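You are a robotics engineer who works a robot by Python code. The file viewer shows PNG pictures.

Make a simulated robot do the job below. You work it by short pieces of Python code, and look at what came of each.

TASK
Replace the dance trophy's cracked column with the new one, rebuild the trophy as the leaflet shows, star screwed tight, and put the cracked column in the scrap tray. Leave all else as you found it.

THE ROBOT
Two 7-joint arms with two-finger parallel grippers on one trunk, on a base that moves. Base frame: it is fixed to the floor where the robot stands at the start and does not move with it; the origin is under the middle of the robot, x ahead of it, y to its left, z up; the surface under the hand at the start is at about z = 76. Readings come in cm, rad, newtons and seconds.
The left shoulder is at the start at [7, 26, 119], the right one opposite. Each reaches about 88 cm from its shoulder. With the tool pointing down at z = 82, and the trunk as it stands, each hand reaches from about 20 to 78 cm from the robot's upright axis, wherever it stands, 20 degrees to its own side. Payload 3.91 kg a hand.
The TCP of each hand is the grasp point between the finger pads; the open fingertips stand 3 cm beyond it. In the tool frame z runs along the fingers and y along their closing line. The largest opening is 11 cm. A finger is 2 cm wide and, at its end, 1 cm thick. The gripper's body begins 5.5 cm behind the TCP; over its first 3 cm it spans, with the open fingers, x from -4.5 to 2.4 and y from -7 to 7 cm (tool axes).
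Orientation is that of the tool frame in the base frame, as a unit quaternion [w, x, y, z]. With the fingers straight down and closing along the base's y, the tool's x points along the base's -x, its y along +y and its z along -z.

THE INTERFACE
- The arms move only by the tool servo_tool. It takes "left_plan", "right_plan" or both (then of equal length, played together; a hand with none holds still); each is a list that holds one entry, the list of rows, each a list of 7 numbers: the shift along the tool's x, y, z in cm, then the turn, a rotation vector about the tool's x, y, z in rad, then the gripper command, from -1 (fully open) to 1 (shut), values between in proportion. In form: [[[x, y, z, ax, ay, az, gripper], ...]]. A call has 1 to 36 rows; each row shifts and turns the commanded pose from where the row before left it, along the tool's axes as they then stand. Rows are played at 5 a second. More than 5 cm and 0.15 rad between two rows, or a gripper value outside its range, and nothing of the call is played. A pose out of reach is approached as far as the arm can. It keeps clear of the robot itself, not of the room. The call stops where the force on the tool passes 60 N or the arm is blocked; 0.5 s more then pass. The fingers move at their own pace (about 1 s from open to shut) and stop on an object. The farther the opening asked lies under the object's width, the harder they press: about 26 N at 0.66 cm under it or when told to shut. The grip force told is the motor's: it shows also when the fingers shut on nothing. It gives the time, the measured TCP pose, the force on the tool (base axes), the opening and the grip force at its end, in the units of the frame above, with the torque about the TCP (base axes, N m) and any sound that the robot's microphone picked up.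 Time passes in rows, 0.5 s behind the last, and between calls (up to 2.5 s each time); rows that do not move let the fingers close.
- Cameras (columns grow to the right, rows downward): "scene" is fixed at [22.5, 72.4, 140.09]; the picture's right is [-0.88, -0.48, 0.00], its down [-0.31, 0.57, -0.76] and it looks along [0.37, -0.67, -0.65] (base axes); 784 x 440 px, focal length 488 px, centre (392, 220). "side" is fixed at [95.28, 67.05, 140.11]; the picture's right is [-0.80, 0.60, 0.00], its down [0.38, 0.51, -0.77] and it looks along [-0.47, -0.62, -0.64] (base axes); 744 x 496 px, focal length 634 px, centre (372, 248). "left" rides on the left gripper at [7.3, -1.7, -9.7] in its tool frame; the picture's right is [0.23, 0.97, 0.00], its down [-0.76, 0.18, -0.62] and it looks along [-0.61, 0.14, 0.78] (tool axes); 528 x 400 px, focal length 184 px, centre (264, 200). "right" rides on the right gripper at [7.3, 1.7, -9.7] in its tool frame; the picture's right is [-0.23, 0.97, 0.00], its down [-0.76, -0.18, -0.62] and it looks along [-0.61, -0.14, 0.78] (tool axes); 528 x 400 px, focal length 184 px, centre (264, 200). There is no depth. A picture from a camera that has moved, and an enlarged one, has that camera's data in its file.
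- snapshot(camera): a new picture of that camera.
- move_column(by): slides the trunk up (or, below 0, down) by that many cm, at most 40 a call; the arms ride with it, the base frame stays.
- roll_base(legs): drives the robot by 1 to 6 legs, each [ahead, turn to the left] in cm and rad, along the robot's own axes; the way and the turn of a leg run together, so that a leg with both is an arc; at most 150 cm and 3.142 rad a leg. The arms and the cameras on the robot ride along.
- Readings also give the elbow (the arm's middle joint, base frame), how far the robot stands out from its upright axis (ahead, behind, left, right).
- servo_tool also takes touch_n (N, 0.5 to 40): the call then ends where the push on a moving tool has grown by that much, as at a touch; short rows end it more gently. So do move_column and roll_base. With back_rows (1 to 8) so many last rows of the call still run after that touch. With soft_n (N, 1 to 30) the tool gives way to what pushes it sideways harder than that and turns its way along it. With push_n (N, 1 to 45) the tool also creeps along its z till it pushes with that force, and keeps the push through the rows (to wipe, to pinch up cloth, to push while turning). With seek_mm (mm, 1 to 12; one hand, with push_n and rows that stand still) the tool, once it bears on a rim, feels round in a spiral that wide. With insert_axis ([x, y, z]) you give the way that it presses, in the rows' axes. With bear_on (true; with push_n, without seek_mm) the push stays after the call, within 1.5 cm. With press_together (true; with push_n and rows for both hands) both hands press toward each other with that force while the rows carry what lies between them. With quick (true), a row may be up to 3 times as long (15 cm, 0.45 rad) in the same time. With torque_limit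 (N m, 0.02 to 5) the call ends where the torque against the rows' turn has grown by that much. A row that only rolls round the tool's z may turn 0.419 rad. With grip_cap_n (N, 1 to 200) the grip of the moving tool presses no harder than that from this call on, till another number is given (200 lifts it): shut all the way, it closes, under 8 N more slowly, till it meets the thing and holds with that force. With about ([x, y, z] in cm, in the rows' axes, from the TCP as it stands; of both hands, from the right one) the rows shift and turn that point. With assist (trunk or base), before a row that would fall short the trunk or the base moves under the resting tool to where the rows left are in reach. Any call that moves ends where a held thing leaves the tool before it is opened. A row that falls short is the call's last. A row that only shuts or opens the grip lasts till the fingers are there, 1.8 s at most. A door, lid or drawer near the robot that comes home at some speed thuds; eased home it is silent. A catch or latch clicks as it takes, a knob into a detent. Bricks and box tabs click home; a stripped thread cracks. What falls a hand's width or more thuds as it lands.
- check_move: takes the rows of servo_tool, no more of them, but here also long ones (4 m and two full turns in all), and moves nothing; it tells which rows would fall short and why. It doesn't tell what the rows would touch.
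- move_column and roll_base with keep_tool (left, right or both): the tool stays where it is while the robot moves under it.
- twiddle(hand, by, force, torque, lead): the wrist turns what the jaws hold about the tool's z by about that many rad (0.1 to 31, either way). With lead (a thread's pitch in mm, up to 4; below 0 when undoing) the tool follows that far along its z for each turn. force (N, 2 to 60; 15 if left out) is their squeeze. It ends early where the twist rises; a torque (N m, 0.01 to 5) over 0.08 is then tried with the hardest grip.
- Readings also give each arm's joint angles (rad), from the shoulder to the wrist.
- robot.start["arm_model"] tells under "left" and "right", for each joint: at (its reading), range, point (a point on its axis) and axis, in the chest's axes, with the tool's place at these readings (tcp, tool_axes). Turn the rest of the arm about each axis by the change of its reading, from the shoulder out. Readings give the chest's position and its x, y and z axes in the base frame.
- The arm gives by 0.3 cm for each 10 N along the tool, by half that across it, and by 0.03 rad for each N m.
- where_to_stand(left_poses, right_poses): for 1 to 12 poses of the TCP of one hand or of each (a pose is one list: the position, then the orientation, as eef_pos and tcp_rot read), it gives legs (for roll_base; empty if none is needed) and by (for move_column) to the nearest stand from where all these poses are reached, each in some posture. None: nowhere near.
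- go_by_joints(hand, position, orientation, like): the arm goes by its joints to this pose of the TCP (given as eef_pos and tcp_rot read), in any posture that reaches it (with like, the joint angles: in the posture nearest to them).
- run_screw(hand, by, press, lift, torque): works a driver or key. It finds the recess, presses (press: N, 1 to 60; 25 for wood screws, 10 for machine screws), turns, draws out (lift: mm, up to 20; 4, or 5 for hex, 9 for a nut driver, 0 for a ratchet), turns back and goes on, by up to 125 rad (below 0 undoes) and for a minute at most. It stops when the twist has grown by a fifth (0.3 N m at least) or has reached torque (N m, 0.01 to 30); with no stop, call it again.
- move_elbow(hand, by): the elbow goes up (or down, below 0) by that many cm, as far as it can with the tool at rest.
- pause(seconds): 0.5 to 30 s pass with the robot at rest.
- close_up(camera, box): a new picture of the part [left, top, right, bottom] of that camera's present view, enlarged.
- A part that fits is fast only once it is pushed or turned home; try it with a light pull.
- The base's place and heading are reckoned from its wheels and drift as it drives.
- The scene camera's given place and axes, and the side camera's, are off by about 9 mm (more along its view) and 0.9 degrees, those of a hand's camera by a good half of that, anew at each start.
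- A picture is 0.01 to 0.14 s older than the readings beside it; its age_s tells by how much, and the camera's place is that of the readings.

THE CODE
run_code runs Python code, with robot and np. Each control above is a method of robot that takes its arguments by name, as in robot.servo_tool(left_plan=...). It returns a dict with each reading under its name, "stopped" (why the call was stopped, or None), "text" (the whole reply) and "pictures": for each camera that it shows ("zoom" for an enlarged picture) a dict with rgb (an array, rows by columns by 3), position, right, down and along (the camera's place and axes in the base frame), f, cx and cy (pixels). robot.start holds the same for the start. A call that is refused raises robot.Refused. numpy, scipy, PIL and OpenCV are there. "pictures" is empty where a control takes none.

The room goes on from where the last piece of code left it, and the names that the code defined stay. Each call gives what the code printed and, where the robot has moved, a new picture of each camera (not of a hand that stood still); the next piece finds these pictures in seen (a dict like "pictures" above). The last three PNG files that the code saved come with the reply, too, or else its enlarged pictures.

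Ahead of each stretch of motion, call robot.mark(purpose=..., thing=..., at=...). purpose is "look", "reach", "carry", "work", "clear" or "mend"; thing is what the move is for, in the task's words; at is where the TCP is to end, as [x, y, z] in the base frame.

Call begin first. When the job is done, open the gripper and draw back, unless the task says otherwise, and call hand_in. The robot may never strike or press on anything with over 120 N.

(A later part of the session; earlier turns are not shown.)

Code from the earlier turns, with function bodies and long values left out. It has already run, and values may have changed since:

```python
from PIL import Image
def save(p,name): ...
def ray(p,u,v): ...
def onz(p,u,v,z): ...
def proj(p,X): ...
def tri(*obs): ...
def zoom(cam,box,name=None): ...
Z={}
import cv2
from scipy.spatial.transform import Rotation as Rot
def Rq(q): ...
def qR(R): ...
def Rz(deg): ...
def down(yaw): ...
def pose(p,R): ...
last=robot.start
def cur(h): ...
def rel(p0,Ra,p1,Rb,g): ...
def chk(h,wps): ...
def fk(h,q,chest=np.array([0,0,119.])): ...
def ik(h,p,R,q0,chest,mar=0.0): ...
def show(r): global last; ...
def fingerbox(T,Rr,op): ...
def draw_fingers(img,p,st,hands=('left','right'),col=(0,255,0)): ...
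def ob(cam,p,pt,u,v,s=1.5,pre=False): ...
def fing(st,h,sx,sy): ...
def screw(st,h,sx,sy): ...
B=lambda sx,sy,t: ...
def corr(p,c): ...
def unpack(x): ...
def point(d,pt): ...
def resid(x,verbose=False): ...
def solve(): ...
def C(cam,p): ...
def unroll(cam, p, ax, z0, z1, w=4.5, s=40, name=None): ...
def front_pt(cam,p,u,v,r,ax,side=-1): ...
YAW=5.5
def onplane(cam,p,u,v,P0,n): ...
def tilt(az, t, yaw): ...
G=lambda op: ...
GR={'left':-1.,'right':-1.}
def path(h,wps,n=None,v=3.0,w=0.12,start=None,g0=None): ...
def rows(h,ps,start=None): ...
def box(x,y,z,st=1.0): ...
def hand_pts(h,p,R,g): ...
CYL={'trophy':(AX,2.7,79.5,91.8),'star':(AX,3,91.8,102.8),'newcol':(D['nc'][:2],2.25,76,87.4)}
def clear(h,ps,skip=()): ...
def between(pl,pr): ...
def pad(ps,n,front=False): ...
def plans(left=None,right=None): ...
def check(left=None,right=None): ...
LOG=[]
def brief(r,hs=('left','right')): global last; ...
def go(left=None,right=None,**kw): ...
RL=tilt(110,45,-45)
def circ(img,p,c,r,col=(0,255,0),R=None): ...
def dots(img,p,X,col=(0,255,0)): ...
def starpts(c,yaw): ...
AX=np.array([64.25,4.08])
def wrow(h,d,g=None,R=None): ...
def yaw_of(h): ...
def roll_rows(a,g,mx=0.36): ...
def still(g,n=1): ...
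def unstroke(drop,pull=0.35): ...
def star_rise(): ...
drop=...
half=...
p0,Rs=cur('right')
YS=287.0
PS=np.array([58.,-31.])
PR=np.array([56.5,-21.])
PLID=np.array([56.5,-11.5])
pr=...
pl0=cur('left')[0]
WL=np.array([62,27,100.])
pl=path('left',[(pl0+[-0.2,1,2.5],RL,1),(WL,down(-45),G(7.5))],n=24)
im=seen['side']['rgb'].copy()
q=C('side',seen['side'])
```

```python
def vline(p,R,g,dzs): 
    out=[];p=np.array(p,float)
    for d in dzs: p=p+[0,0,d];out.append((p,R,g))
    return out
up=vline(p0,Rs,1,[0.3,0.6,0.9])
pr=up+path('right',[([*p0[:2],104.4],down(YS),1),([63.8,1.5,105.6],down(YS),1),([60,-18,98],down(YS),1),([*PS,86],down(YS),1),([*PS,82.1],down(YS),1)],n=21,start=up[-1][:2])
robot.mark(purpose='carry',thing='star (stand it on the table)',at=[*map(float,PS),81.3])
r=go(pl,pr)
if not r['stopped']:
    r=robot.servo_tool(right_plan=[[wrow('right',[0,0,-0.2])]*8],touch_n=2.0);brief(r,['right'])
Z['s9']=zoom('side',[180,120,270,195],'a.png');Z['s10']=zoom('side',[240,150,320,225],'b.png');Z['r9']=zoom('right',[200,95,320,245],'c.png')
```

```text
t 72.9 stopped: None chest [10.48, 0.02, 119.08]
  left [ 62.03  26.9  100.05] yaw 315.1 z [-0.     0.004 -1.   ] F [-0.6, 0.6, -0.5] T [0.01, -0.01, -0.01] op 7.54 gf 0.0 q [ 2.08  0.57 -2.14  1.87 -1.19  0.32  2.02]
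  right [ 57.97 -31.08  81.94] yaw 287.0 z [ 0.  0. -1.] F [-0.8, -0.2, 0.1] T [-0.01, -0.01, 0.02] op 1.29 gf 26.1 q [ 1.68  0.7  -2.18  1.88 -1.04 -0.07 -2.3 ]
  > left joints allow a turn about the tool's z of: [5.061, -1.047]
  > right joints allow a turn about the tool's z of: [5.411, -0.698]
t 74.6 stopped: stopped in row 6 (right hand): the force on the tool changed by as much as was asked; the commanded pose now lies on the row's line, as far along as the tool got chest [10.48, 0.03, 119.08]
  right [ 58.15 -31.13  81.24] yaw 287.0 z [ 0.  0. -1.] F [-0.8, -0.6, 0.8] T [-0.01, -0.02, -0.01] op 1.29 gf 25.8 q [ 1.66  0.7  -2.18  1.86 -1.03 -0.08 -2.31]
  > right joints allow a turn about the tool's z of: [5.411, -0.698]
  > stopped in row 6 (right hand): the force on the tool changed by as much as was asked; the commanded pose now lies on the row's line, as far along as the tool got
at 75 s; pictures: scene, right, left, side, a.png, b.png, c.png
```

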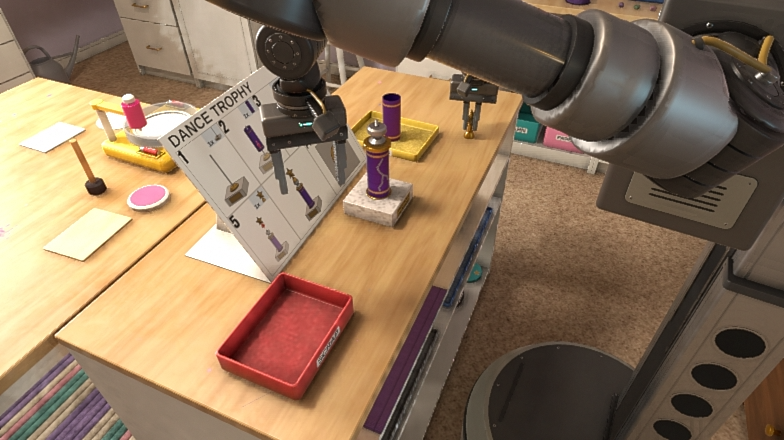

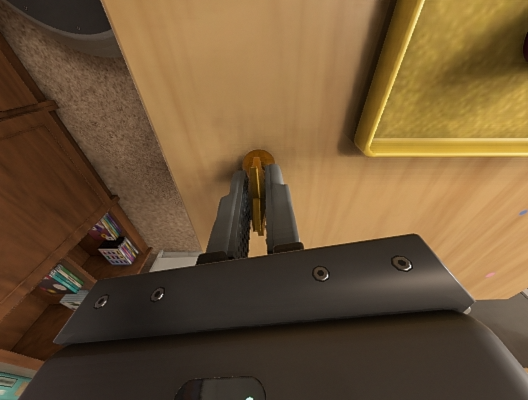

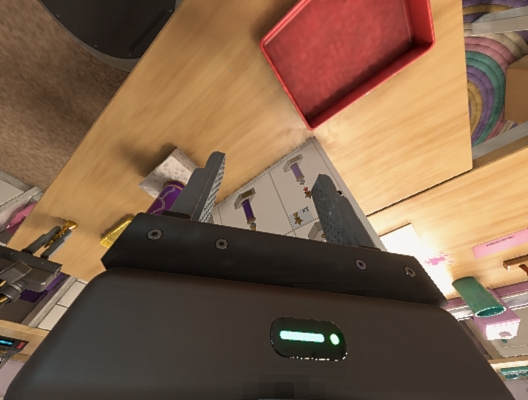

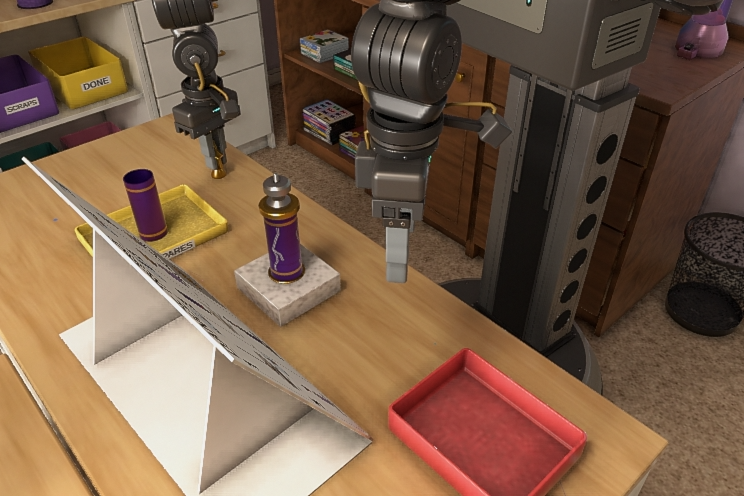

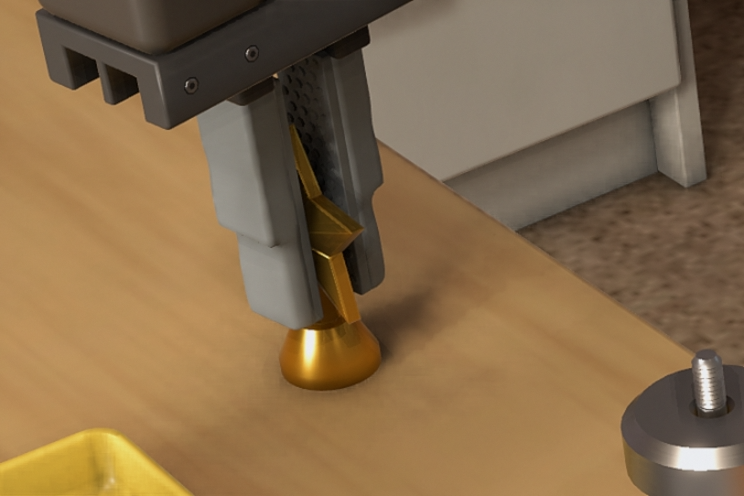

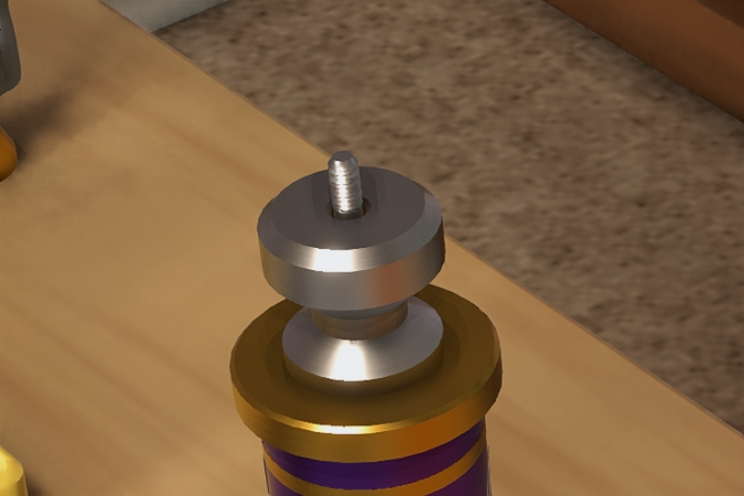

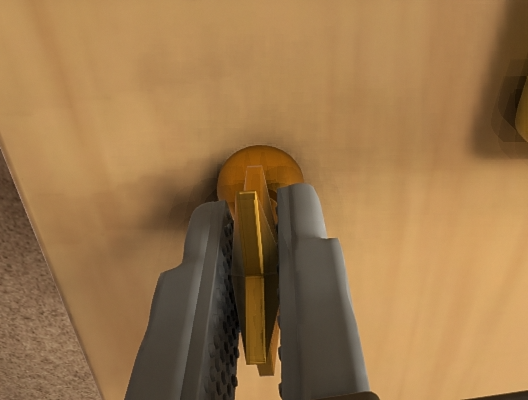

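```python
STAR_PARK=cur('right')
Z['sc10']=zoom('scene',[345,108,415,165])
a=unroll('side',Z['s10'],AX,89,98,s=60);b=unroll('scene',Z['sc10'],AX,89,98,s=60)
Image.fromarray(np.concatenate([a,b],1)).save('a.png')
Z['sc10b']=zoom('scene',[330,140,430,235]);Z['si10b']=zoom('side',[225,205,350,330])
def shift_of(a,b,box):
    x0,y0,x1,y1=box;A=cv2.cvtColor(a['rgb'],cv2.COLOR_RGB2GRAY).astype(np.float32);Bm=cv2.cvtColor(b['rgb'],cv2.COLOR_RGB2GRAY).astype(np.float32)
    m=cv2.matchTemplate(Bm[y0-20:y1+20,x0-20:x1+20],A[y0:y1,x0:x1],cv2.TM_CCOEFF_NORMED);_,mx,_,(i,j)=cv2.minMaxLoc(m)
    f=lambda l,c,r:(l-r)/(2*(l-2*c+r))
    i=min(max(i,1),39);j=min(max(j,1),39)
    return np.round([i-20+f(*m[j,i-1:i+2]),j-20+f(*m[j-1:j+2,i]),mx],2)
def base_shift():
    a=zoom('scene',[330,140,430,235]);b=zoom('side',[225,205,350,330])
    print('scene',[shift_of(Z['sc_b'],a,(u-22,v-22,u+22,v+22)) for u,v in [(228,290),(449,344),(536,210)]])
    print('side',[shift_of(Z['si_b'],b,(u-22,v-22,u+22,v+22)) for u,v in [(168,268),(340,414),(575,276)]])
base_shift()
```

```text
scene [array([ 0.09, -0.34,  0.99]), array([-0.07, -0.08,  1.  ]), array([ 0.61, -0.24,  0.98])]
side [array([ 0.04, -0.64,  0.99]), array([-0.69, -0.55,  0.99]), array([-0.14,  0.09,  1.  ])]
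at 75 s; pictures: a.png
```

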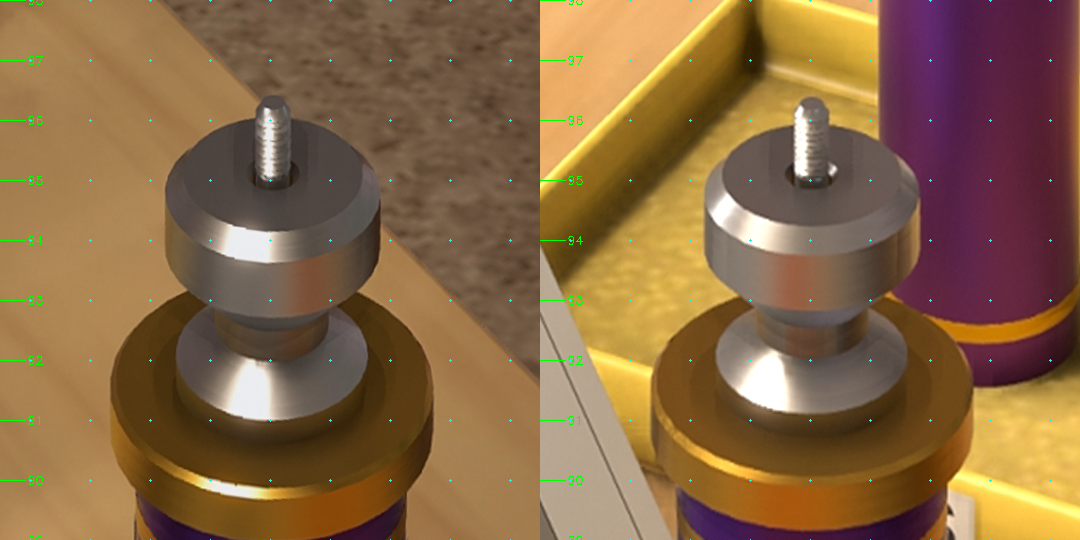

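```python
AX=np.array([64.23,4.14])
p0,Rs=cur('right')
CYL['star']=(p0[:2].copy(),3,76,83.7);CYL['riser']=(AX,1.8,91.8,96.3)
robot.mark(purpose='clear',thing='star',at=[float(p0[0]),float(p0[1]),87.])
ZR=96.05
op=[(p0,Rs,G(1.9)),(p0,Rs,G(3.5))]
upp=vline(p0,Rs,G(5),[1,2,2.5])
r=go(right=op+upp)
robot.mark(purpose='reach',thing='silver riser',at=[*map(float,AX),ZR])
p1=cur('right')[0]
pr=path('right',[([59.5,-22,95],down(YS),G(6)),([63.5,-1.5,101.3],down(YS),G(6)),([*AX,99.5],down(YS),G(6)),([*AX,ZR],down(YS),G(6))],n=17)
print(clear('right',pr),between([(*cur('left'),GR['left'])]*len(pr),pr))
r=go(right=pr)
Z['s11']=zoom('side',[235,130,325,225]);Image.fromarray(draw_fingers(Z['s11']['rgb'].copy(),C('side',Z['s11']),last)).save('a.png')
def handview(name,box=[200,95,320,245],h='right',cs=()):
    p=zoom(h,box);q=C(h,p);im=p['rgb'].copy()
    for c,rr in cs: circ(im,q,c,rr)
    Image.fromarray(cv2.resize(im,None,fx=1.6,fy=1.6,interpolation=cv2.INTER_CUBIC)).save(name);return p
T=cur('right')[0]
Z['r11']=handview('b.png',cs=[([*T[:2],94.8],1.8),([*T[:2],95.12],.44)])
```

```text
t 76.9 stopped: None chest [10.45, 0.05, 119.08]
  right [ 58.01 -30.89  86.46] yaw 286.8 z [ 0.  0. -1.] F [-0.3, 0.1, -0.8] T [-0.04, 0.0, 0.01] op 4.97 gf 0.1 q [ 1.78  0.72 -2.14  1.95 -1.11 -0.01 -2.26]
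  > right joints allow a turn about the tool's z of: [5.236, -0.698]
{'table': (8.0, 0), 'trophy': (1.3, 16), 'star': (0.4, 0), 'newcol': (10.1, 4), 'riser': (1.2, 14), 'leaflet': (12.0, 16)} 3.4143083682171684
t 80.7 stopped: None chest [10.48, 0.04, 119.14]
  right [64.31  3.92 96.33] yaw 287.4 z [ 0.001 -0.006 -1.   ] F [0.1, 1.2, 0.4] T [0.02, 0.03, 0.01] op 6.01 gf 0.1 q [ 1.89 -0.18 -2.02  1.3  -1.17  0.43 -1.95]
  > right joints allow a turn about the tool's z of: [5.061, -1.396]
at 81 s; pictures: scene, right, side, a.png, b.png
```

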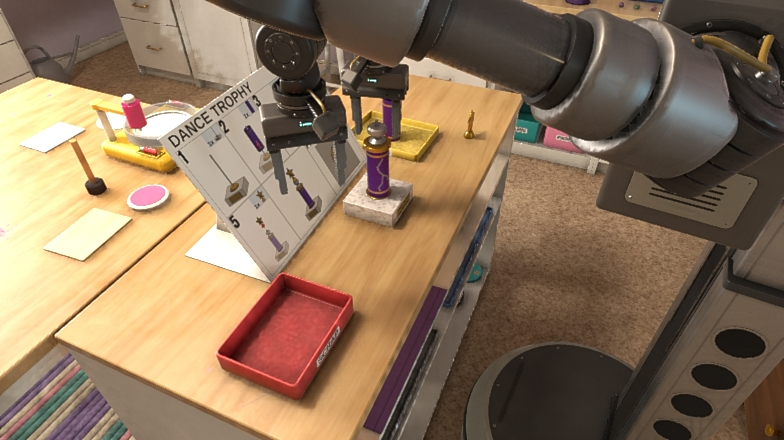

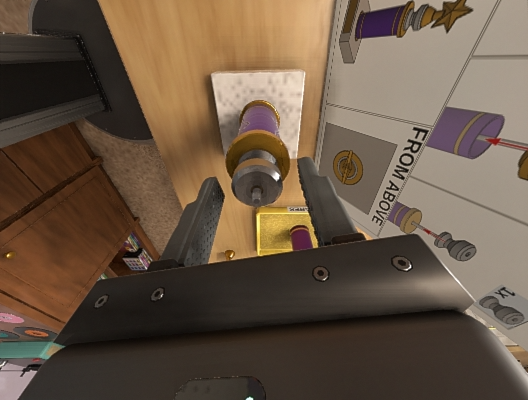

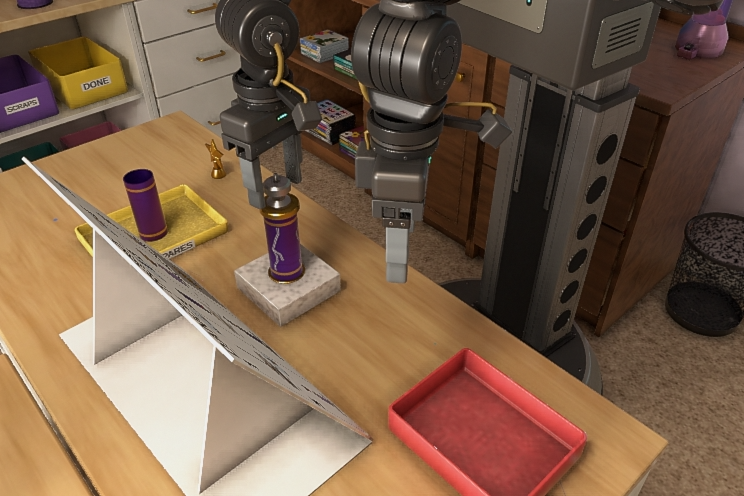

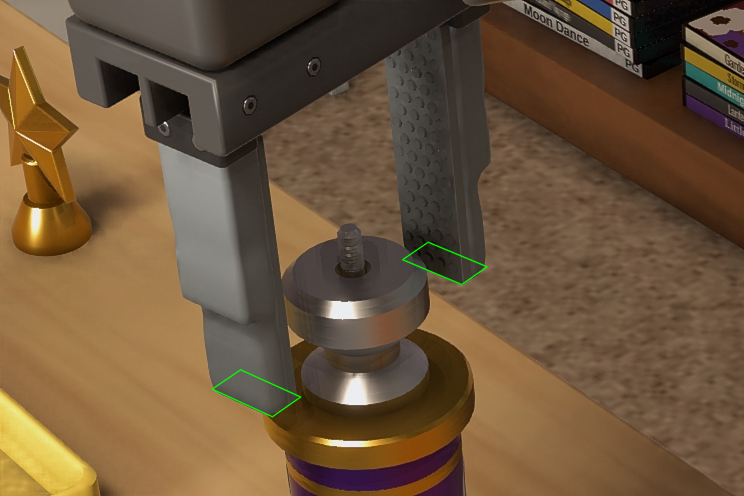

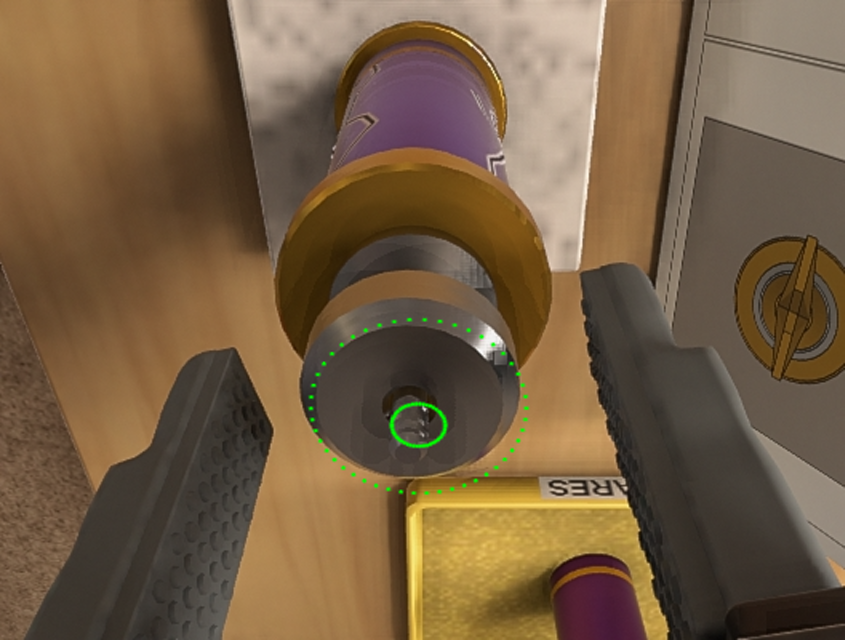

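```python
def tool_from_pic(h,p):
    s=robot.start;Rt=Rq(s[h+'_tcp_rot']);p0=s['pictures'][h]
    sg=1 if h=='right' else -1
    M=np.stack([p['right'],p['down'],p['along']],1);M0=np.stack([p0['right'],p0['down'],p0['along']],1)
    R=Rot.from_matrix(M@M0.T)*Rt
    off=Rt.inv().apply(p0['position']-np.array(s[h+'_eef_pos']))
    return p['position']-R.apply(off),R,off
print(tool_from_pic('right',Z['r11'])[0],tool_from_pic('right',seen['right'])[0],tool_from_pic('right',Z['r11'])[2])
print(onz(C('right',Z['r11']),408/1.6,406/1.6,95.12))
print(robot.snapshot(camera='right').keys())
for l in LOG[-12:]: print(l['clock'],l['right_eef_pos'],l['left_eef_pos'],l['chest position'],l['chest axes'][2],l['robot x, y, heading'])
```

```text
[64.248  3.898 96.326] [64.248  3.898 96.326] [ 7.34  1.75 -9.74]
[64.121  4.306 95.12 ]
dict_keys(['stopped', 'text', 'taken', 'pictures'])
22.4 [64.22, 4.06, 100.48] [59.94, 9.26, 82.61] [10.51, 0.05, 118.74] [-0.0005, 0.0001, 1.0] [10.46, 0.14, 0.002]
29.9 [64.28, 4.16, 100.45] [59.95, 9.25, 82.6] [10.44, 0.05, 118.77] [-0.0011, 0.0001, 1.0] [10.46, 0.14, 0.002]
30.9 [64.29, 4.16, 100.45] [59.89, 9.22, 82.6] [10.36, 0.02, 118.69] [-0.0002, -0.0001, 1.0] [10.46, 0.14, 0.002]
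37.6 [64.28, 4.17, 100.41] [59.92, 9.25, 82.59] [10.41, 0.05, 118.68] [0.0003, 0.0002, 1.0] [10.46, 0.14, 0.002]
44.7 [64.23, 4.14, 100.62] [59.92, 9.25, 82.59] [10.53, 0.06, 118.63] [0.0006, 0.0001, 1.0] [10.46, 0.14, 0.002]
52.4 [64.17, 4.11, 100.78] [59.91, 9.26, 82.59] [10.52, 0.02, 119.03] [0.0, -0.0001, 1.0] [10.46, 0.14, 0.002]
59.8 [64.21, 4.18, 100.84] [59.91, 9.25, 82.59] [10.37, 0.01, 119.1] [-0.0003, 0.0, 1.0] [10.46, 0.14, 0.002]
67.1 [64.21, 4.2, 101.15] [59.91, 9.26, 82.59] [10.51, 0.07, 118.87] [-0.0001, 0.0001, 1.0] [10.46, 0.14, 0.002]
72.9 [57.97, -31.08, 81.94] [62.03, 26.9, 100.05] [10.48, 0.02, 119.08] [0.0002, -0.0001, 1.0] [10.46, 0.14, 0.002]
74.6 [58.15, -31.13, 81.24] [62.02, 26.92, 100.03] [10.48, 0.03, 119.08] [0.0002, 0.0, 1.0] [10.46, 0.14, 0.002]
76.9 [58.01, -30.89, 86.46] [61.99, 26.93, 100.04] [10.45, 0.05, 119.08] [-0.0001, 0.0001, 1.0] [10.46, 0.14, 0.002]
80.7 [64.31, 3.92, 96.33] [62.06, 26.97, 99.96] [10.48, 0.04, 119.14] [0.0002, 0.0004, 1.0] [10.46, 0.14, 0.002]
at 81 s; pictures: none, as the robot has not moved
```

```python
def to_tool(h,p):
    """calibrated camera in the tool's frame"""
    T,R,_=tool_from_pic(h,p);q=C(h,p);o=dict(q)
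    o.update(position=R.inv().apply(q['position']-T),right=R.inv().apply(q['right']),down=R.inv().apply(q['down']),along=R.inv().apply(q['along']));return o
ims=[]
for k,zt in [('r2',100.03),('r3',100.2),('r5',100.45),('r8',101.15)]:
    p=Z[k];q=to_tool('right',p);im=p['rgb'].copy()
    circ(im,q,[0,0,zt-91.62],2.68);circ(im,q,[0,0,zt-94.8],1.8);circ(im,q,[0,0,zt-79.7],2.68)
    ims.append(cv2.resize(im[70:270,190:340],None,fx=2.6,fy=2.6,interpolation=cv2.INTER_CUBIC))
    print(k,tool_from_pic('right',p)[0],tool_from_pic('right',p)[1].apply([0,0,1]))
Image.fromarray(np.concatenate(ims,1)).save('a.png')
q=to_tool('right',Z['r11']);print(onz(q,408/1.6,406/1.6,96.33-95.12))
```

```text
r2 [64.358  4.225 99.989] [-0.002 -0.002 -1.   ]
r3 [ 64.304   4.111 100.133] [ 0.004 -0.003 -1.   ]
r5 [ 64.276   4.199 100.373] [ 0.001 -0.004 -1.   ]
r8 [ 64.254   4.137 101.107] [-0.    -0.002 -1.   ]
[ 0.43  -0.004  1.21 ]
at 81 s; pictures: a.png
```

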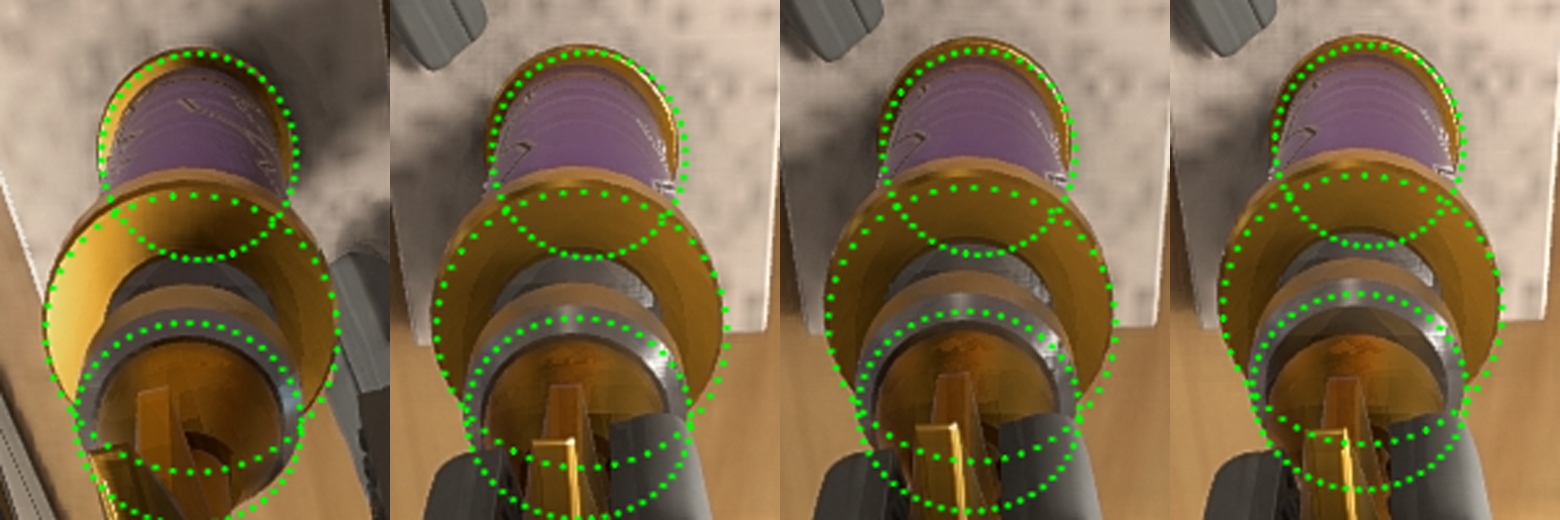

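```python
meas=lambda h:(np.array(last[h+'_eef_pos'],float),Rq(last[h+'_tcp_rot']))
CMD={'right':(np.array([64.31,3.91,96.33]),Rot.from_rotvec([-0.003,0,0])*down(287.3)),'left':(np.array([62.02,26.93,100.02]),down(-45))}
def cur(h): return CMD[h][0].copy(),CMD[h][1]
def go(left=None,right=None,**kw):
    r=robot.servo_tool(**plans(left,right),**kw)
    brief(r,[h for h,p in (('left',left),('right',right)) if p])
    for h,p in (('left',left),('right',right)):
        if p:
            GR[h]=p[-1][2]
            CMD[h]=(meas(h)[0],p[-1][1]) if r['stopped'] else (np.array(p[-1][0],float),p[-1][1])
    return r
RS=down(YS);T=np.array([*AX,ZR])
r=go(right=[(T,RS,G(4.8)),(T,RS,G(3.9)),(T,RS,1),(T,RS,1)])
Z['r12']=handview('a.png');RISER_GRIP=meas('right')
if 3.2<r['right_opening']<3.9 and np.abs(r['right_wrist_force']).max()<6:
    robot.mark(purpose='carry',thing='silver riser (off the rod, onto the table)',at=[*map(float,PR),80.4])
    r=go(right=vline(T,RS,1,[.25,.5,.75,1,1,1,.75]),touch_n=6)
Z['s12']=zoom('side',[225,115,325,225],'b.png');Z['r13']=handview('c.png')
```

```text
t 82.0 stopped: None chest [10.5, 0.03, 119.14]
  right [64.16  4.18 96.09] yaw 286.8 z [ 0.003  0.008 -1.   ] F [1.1, 1.7, -0.5] T [0.0, -0.03, -0.04] op 3.41 gf 26.3 q [ 1.88 -0.17 -2.    1.31 -1.16  0.41 -1.93]
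  > right joints allow a turn about the tool's z of: [5.061, -1.396]
t 84.8 stopped: None chest [10.49, 0.01, 119.14]
  right [ 64.17   4.23 101.33] yaw 286.8 z [ 0.003  0.01  -1.   ] F [0.5, -0.4, 0.1] T [0.0, -0.05, -0.02] op 3.41 gf 26.2 q [ 1.98 -0.16 -1.97  1.31 -1.21  0.5  -1.95]
  > right joints allow a turn about the tool's z of: [5.061, -1.396]
at 85 s; pictures: scene, right, side, a.png, b.png, c.png
```

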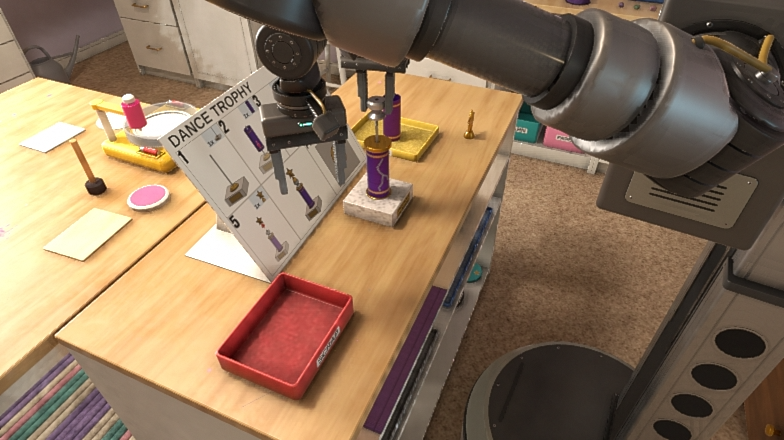

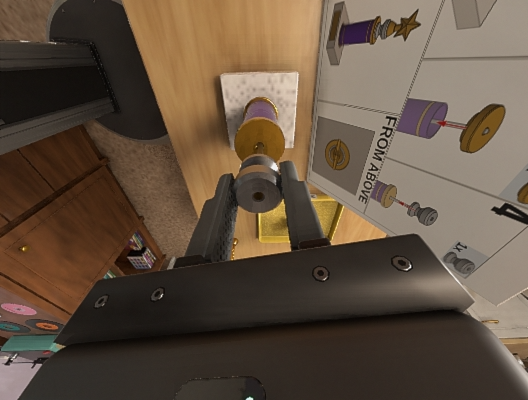

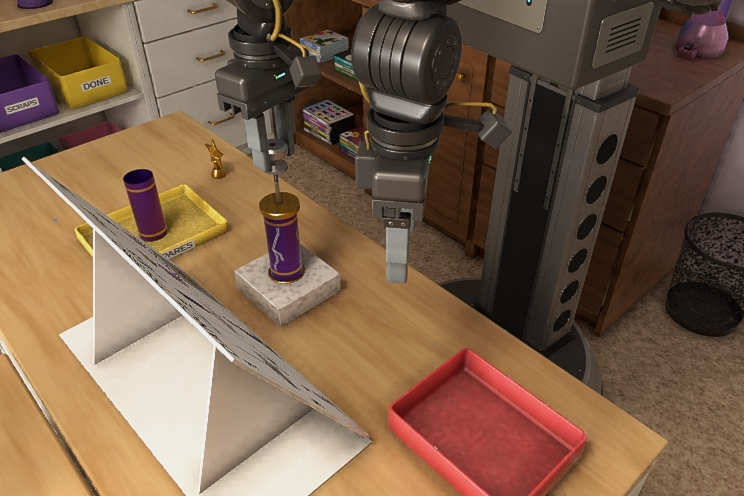

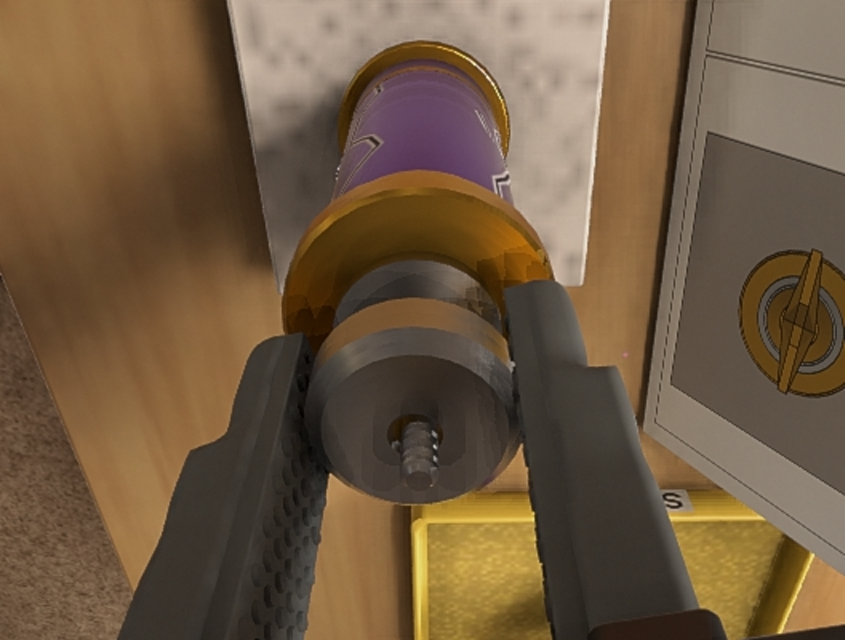

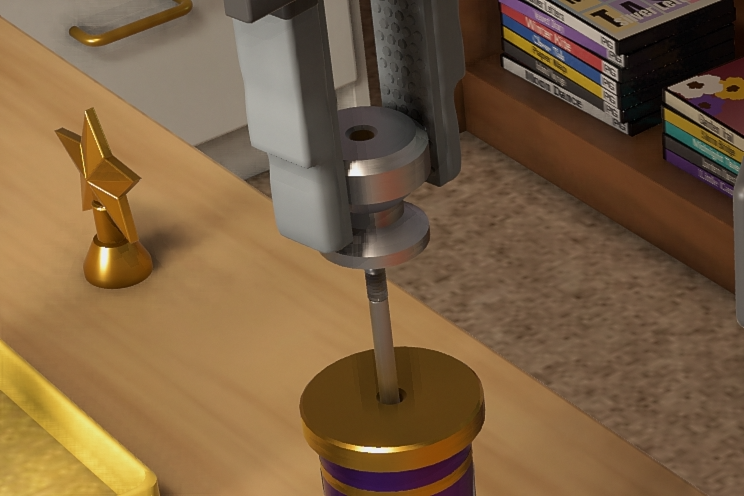

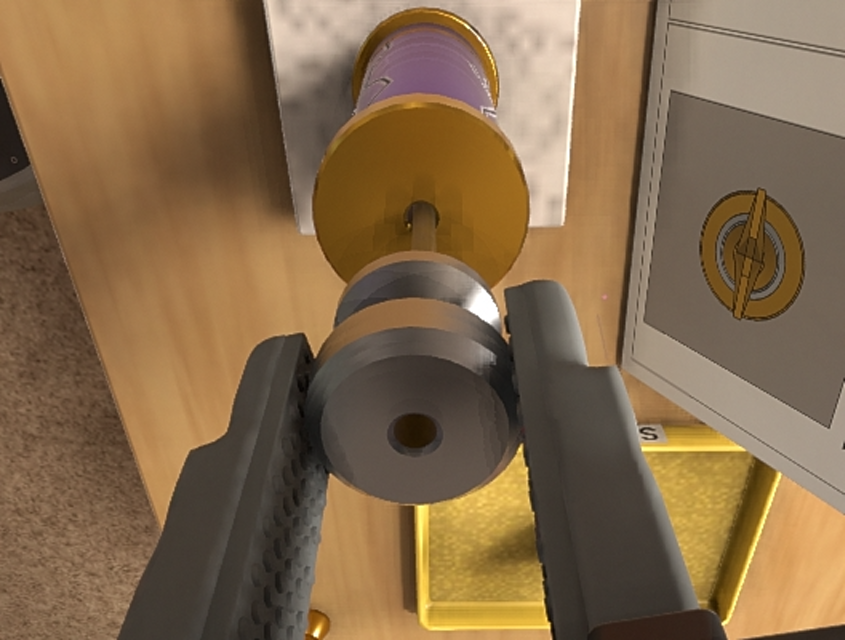

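```python
RISER_OFF=(Z['s12'],Z['r13'],meas('right'))
CYL['riser']=(AX,.4,91.8,96.3)
p0=cur('right')[0]
pr=path('right',[([63.6,1,102],RS,1),([58.5,-15,96],RS,1),([*PR,85],RS,1),([*PR,81.1],RS,1)],n=16)
print(clear('right',pr))
r=go(right=pr)
if not r['stopped']: r=go(right=vline([*PR,81.1],RS,1,[-.2]*7),touch_n=2.0)
Z['r14']=handview('a.png');zoom('scene',[425,110,495,175],'b.png')
```

```text
{'table': (2.0, 15), 'trophy': (6.7, 0), 'star': (4.0, 15), 'newcol': (8.4, 15), 'riser': (2.2, 0), 'leaflet': (15.9, 0)}
t 88.4 stopped: None chest [10.52, 0.04, 118.9]
  right [ 56.35 -20.73  81.09] yaw 286.8 z [-0.002  0.004 -1.   ] F [-1.0, 0.0, -1.2] T [0.01, -0.03, -0.01] op 3.41 gf 25.9 q [ 1.65  0.46 -2.16  1.93 -1.02 -0.11 -2.02]
  > right joints allow a turn about the tool's z of: [5.061, -1.047]
t 90.2 stopped: stopped in row 6 (right hand): the force on the tool changed by as much as was asked; the commanded pose now lies on the row's line, as far along as the tool got chest [10.52, 0.04, 118.9]
  right [ 56.4  -20.73  80.14] yaw 286.8 z [-0.002  0.004 -1.   ] F [-0.5, 0.3, 0.2] T [-0.02, -0.03, 0.03] op 3.41 gf 26.2 q [ 1.63  0.46 -2.17  1.91 -1.01 -0.12 -2.03]
  > right joints allow a turn about the tool's z of: [5.061, -1.047]
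  > stopped in row 6 (right hand): the force on the tool changed by as much as was asked; the commanded pose now lies on the row's line, as far along as the tool got
at 90 s; pictures: scene, right, side, a.png, b.png
```

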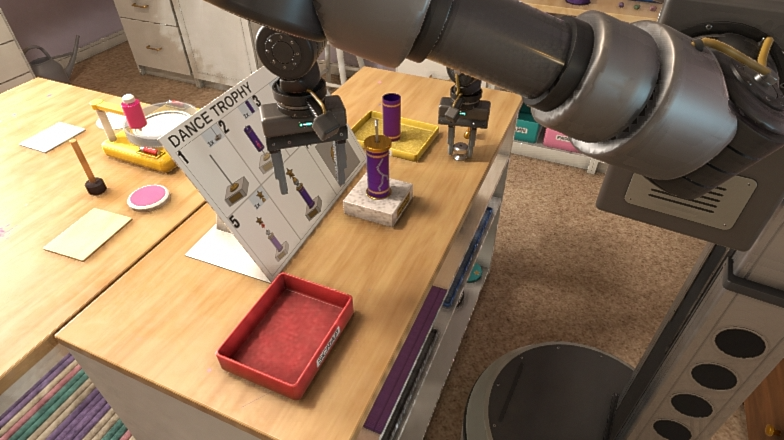

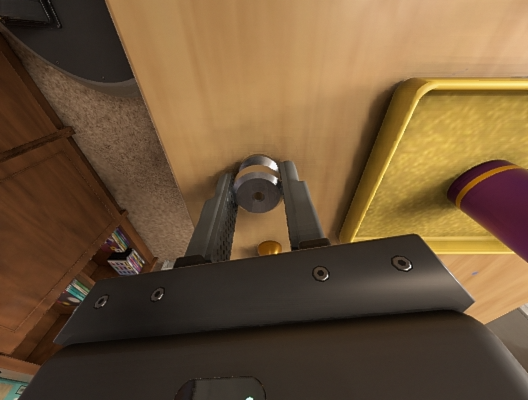

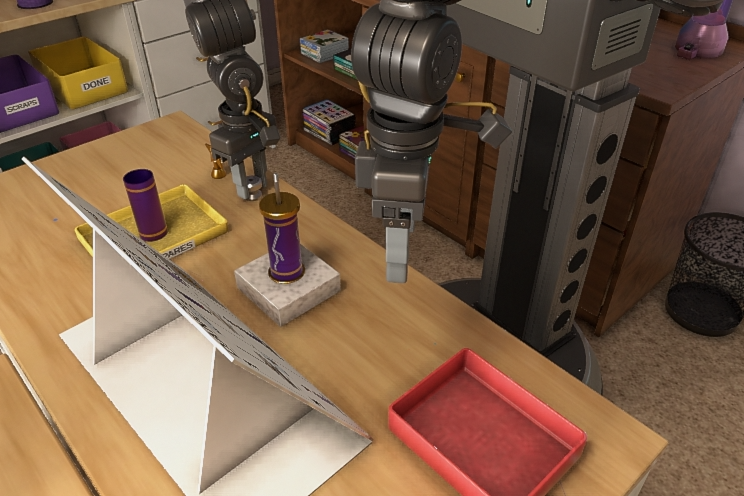

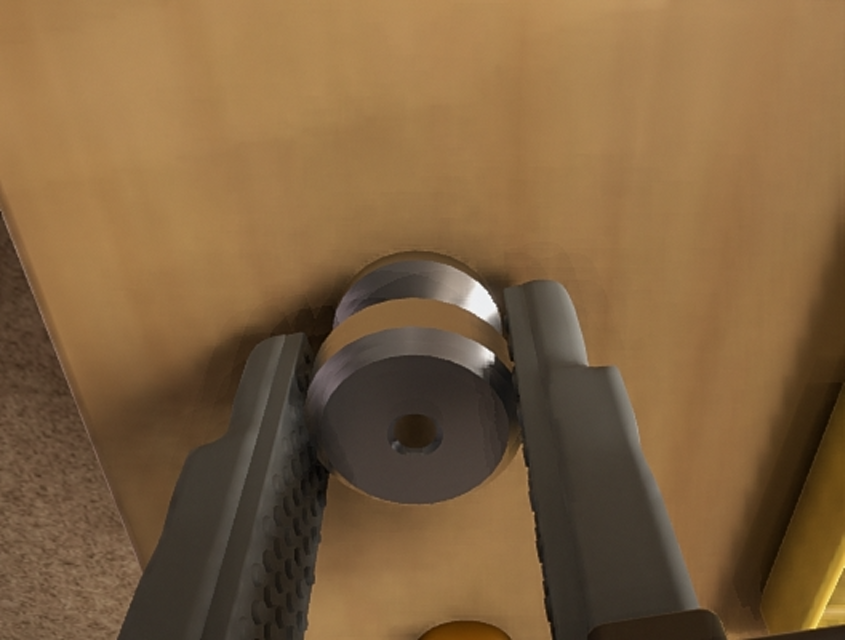

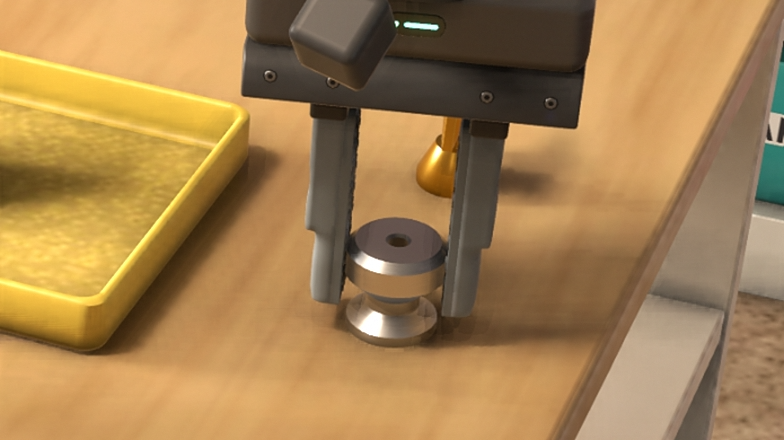

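```python
RISER_PARK=meas('right')
CMD['right']=(meas('right')[0],Rot.from_rotvec([0.004,0,0])*down(286.8))
p0,R_=cur('right')
CYL['riser']=(p0[:2].copy(),1.8,76,79.5);CYL['rod']=(AX,.3,79,96.3)
ZL=93.65
robot.mark(purpose='reach',thing='gold lid',at=[*map(float,AX),ZL])
op=[(p0,R_,G(4.2)),(p0,R_,G(5.5))]
pr=op+path('right',[(p0+[0,0,4],RS,G(7)),([59,-13,94],RS,G(7.5)),([63.6,0,98.5],RS,G(7.5)),([*AX,97],RS,G(7.5)),([*AX,ZL],RS,G(7.5))],n=18,g0=G(5.5))
print(clear('right',pr))
r=go(right=pr)
Z['s15']=zoom('side',[235,145,325,240]);Image.fromarray(draw_fingers(Z['s15']['rgb'].copy(),C('side',Z['s15']),last)).save('a.png')
def handview2(name,cs=(),h='right',box=[200,95,320,245]):
    p=zoom(h,box);q=to_tool(h,p);im=p['rgb'].copy()
    for z,rr in cs: circ(im,q,[BIAS*(z+9.7)/15,0,z],rr)
    Image.fromarray(cv2.resize(im,None,fx=1.6,fy=1.6,interpolation=cv2.INTER_CUBIC)).save(name);return p
BIAS=0.24
zt=meas('right')[0][2]
Z['r15']=handview2('b.png',[(zt-91.62,2.68),(zt-91.75,.44)])
```

```text
{'table': (1.0, 0), 'trophy': (1.0, 18), 'star': (3.5, 0), 'newcol': (8.4, 0), 'riser': (0.3, 0), 'rod': (2.9, 19), 'leaflet': (10.2, 19)}
t 95.1 stopped: None chest [10.51, 0.05, 118.94]
  right [64.24  4.11 93.67] yaw 287.0 z [ 0.003 -0.002 -1.   ] F [0.0, 0.4, 1.2] T [0.0, 0.02, -0.02] op 7.5 gf 0.1 q [ 1.83 -0.18 -2.01  1.29 -1.17  0.38 -1.95]
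  > right joints allow a turn about the tool's z of: [5.061, -1.396]
at 95 s; pictures: scene, right, side, a.png, b.png
```

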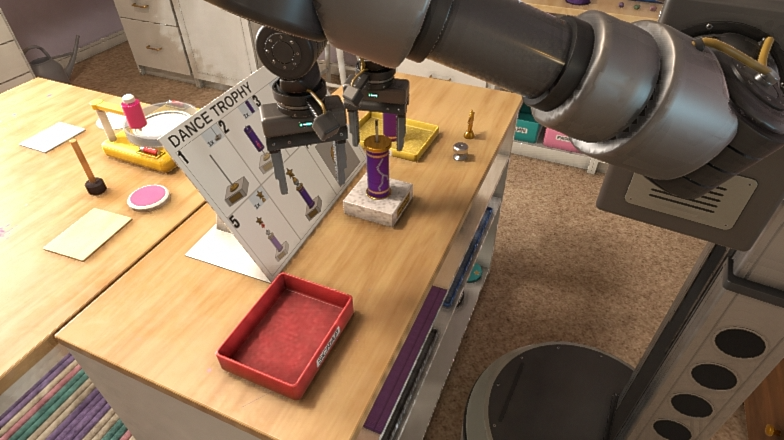

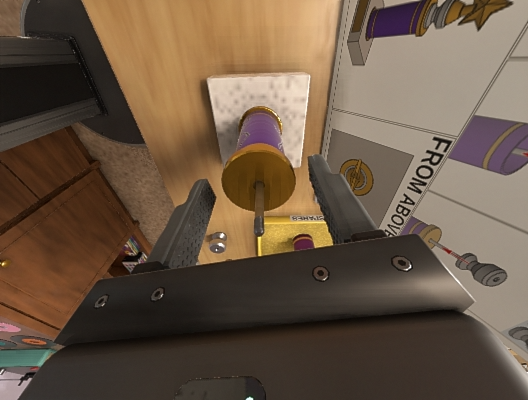

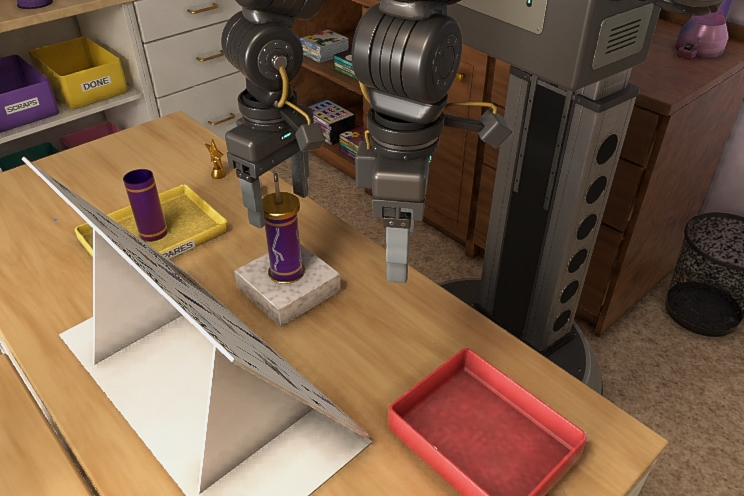

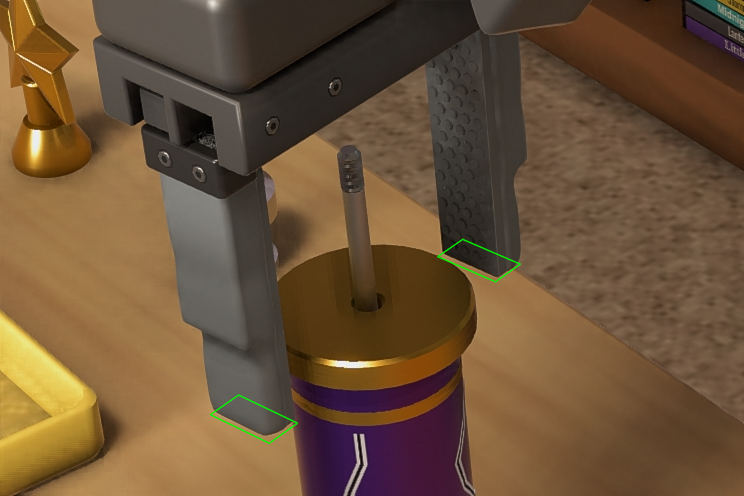

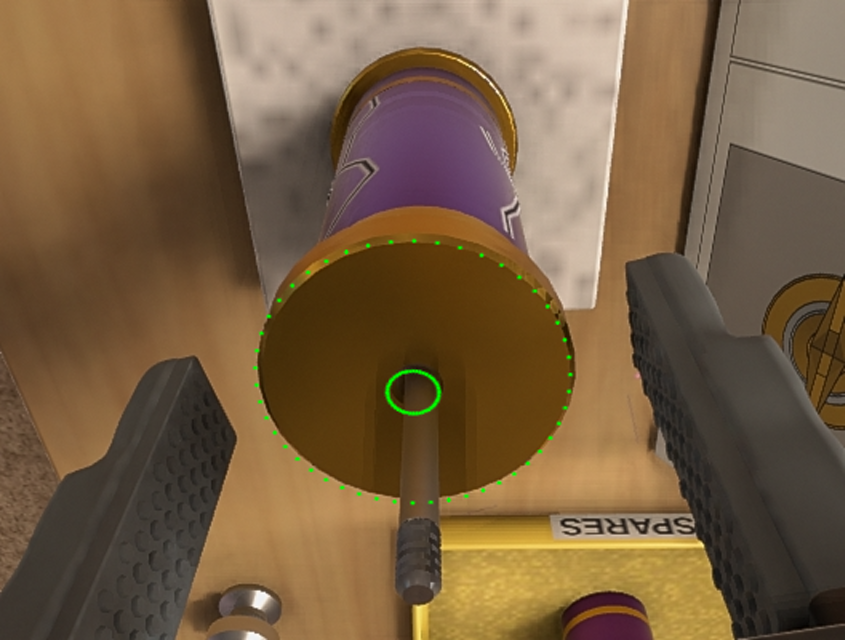

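```python
T=np.array([64.24,4.19,ZL-0.05])
r=go(right=[(T,RS,G(6.4)),(T,RS,G(5.6)),(T,RS,1),(T,RS,1)]);LID_GRIP=meas('right')
Z['r16']=handview('a.png')
if 5.0<r['right_opening']<5.6 and np.abs(r['right_wrist_force']).max()<7:
    robot.mark(purpose='carry',thing='gold lid (off the rod, onto the table)',at=[*map(float,PLID),79.3])
    r=go(right=vline(T,RS,1,[.25,.5,.75,1,1,1,1,1,1]),touch_n=6)
Z['s17']=zoom('side',[225,125,325,235],'b.png');Z['r17']=handview('c.png');LID_OFF=meas('right')
```

```text
t 96.7 stopped: None chest [10.54, 0.07, 118.94]
  right [64.23  4.24 93.7 ] yaw 287.0 z [ 0.003 -0.002 -1.   ] F [0.9, 1.4, 1.7] T [0.01, 0.02, 0.02] op 5.18 gf 26.0 q [ 1.83 -0.18 -2.01  1.29 -1.17  0.37 -1.94]
  > right joints allow a turn about the tool's z of: [5.061, -1.396]
t 100.3 stopped: None chest [10.5, 0.05, 118.94]
  right [ 64.11   4.25 101.07] yaw 287.0 z [ 0.003 -0.002 -1.   ] F [-0.1, 0.0, 0.0] T [-0.01, -0.02, 0.04] op 5.18 gf 26.0 q [ 1.96 -0.17 -1.95  1.3  -1.24  0.49 -1.96]
  > right joints allow a turn about the tool's z of: [5.061, -1.396]
at 100 s; pictures: scene, right, side, a.png, b.png, c.png
```

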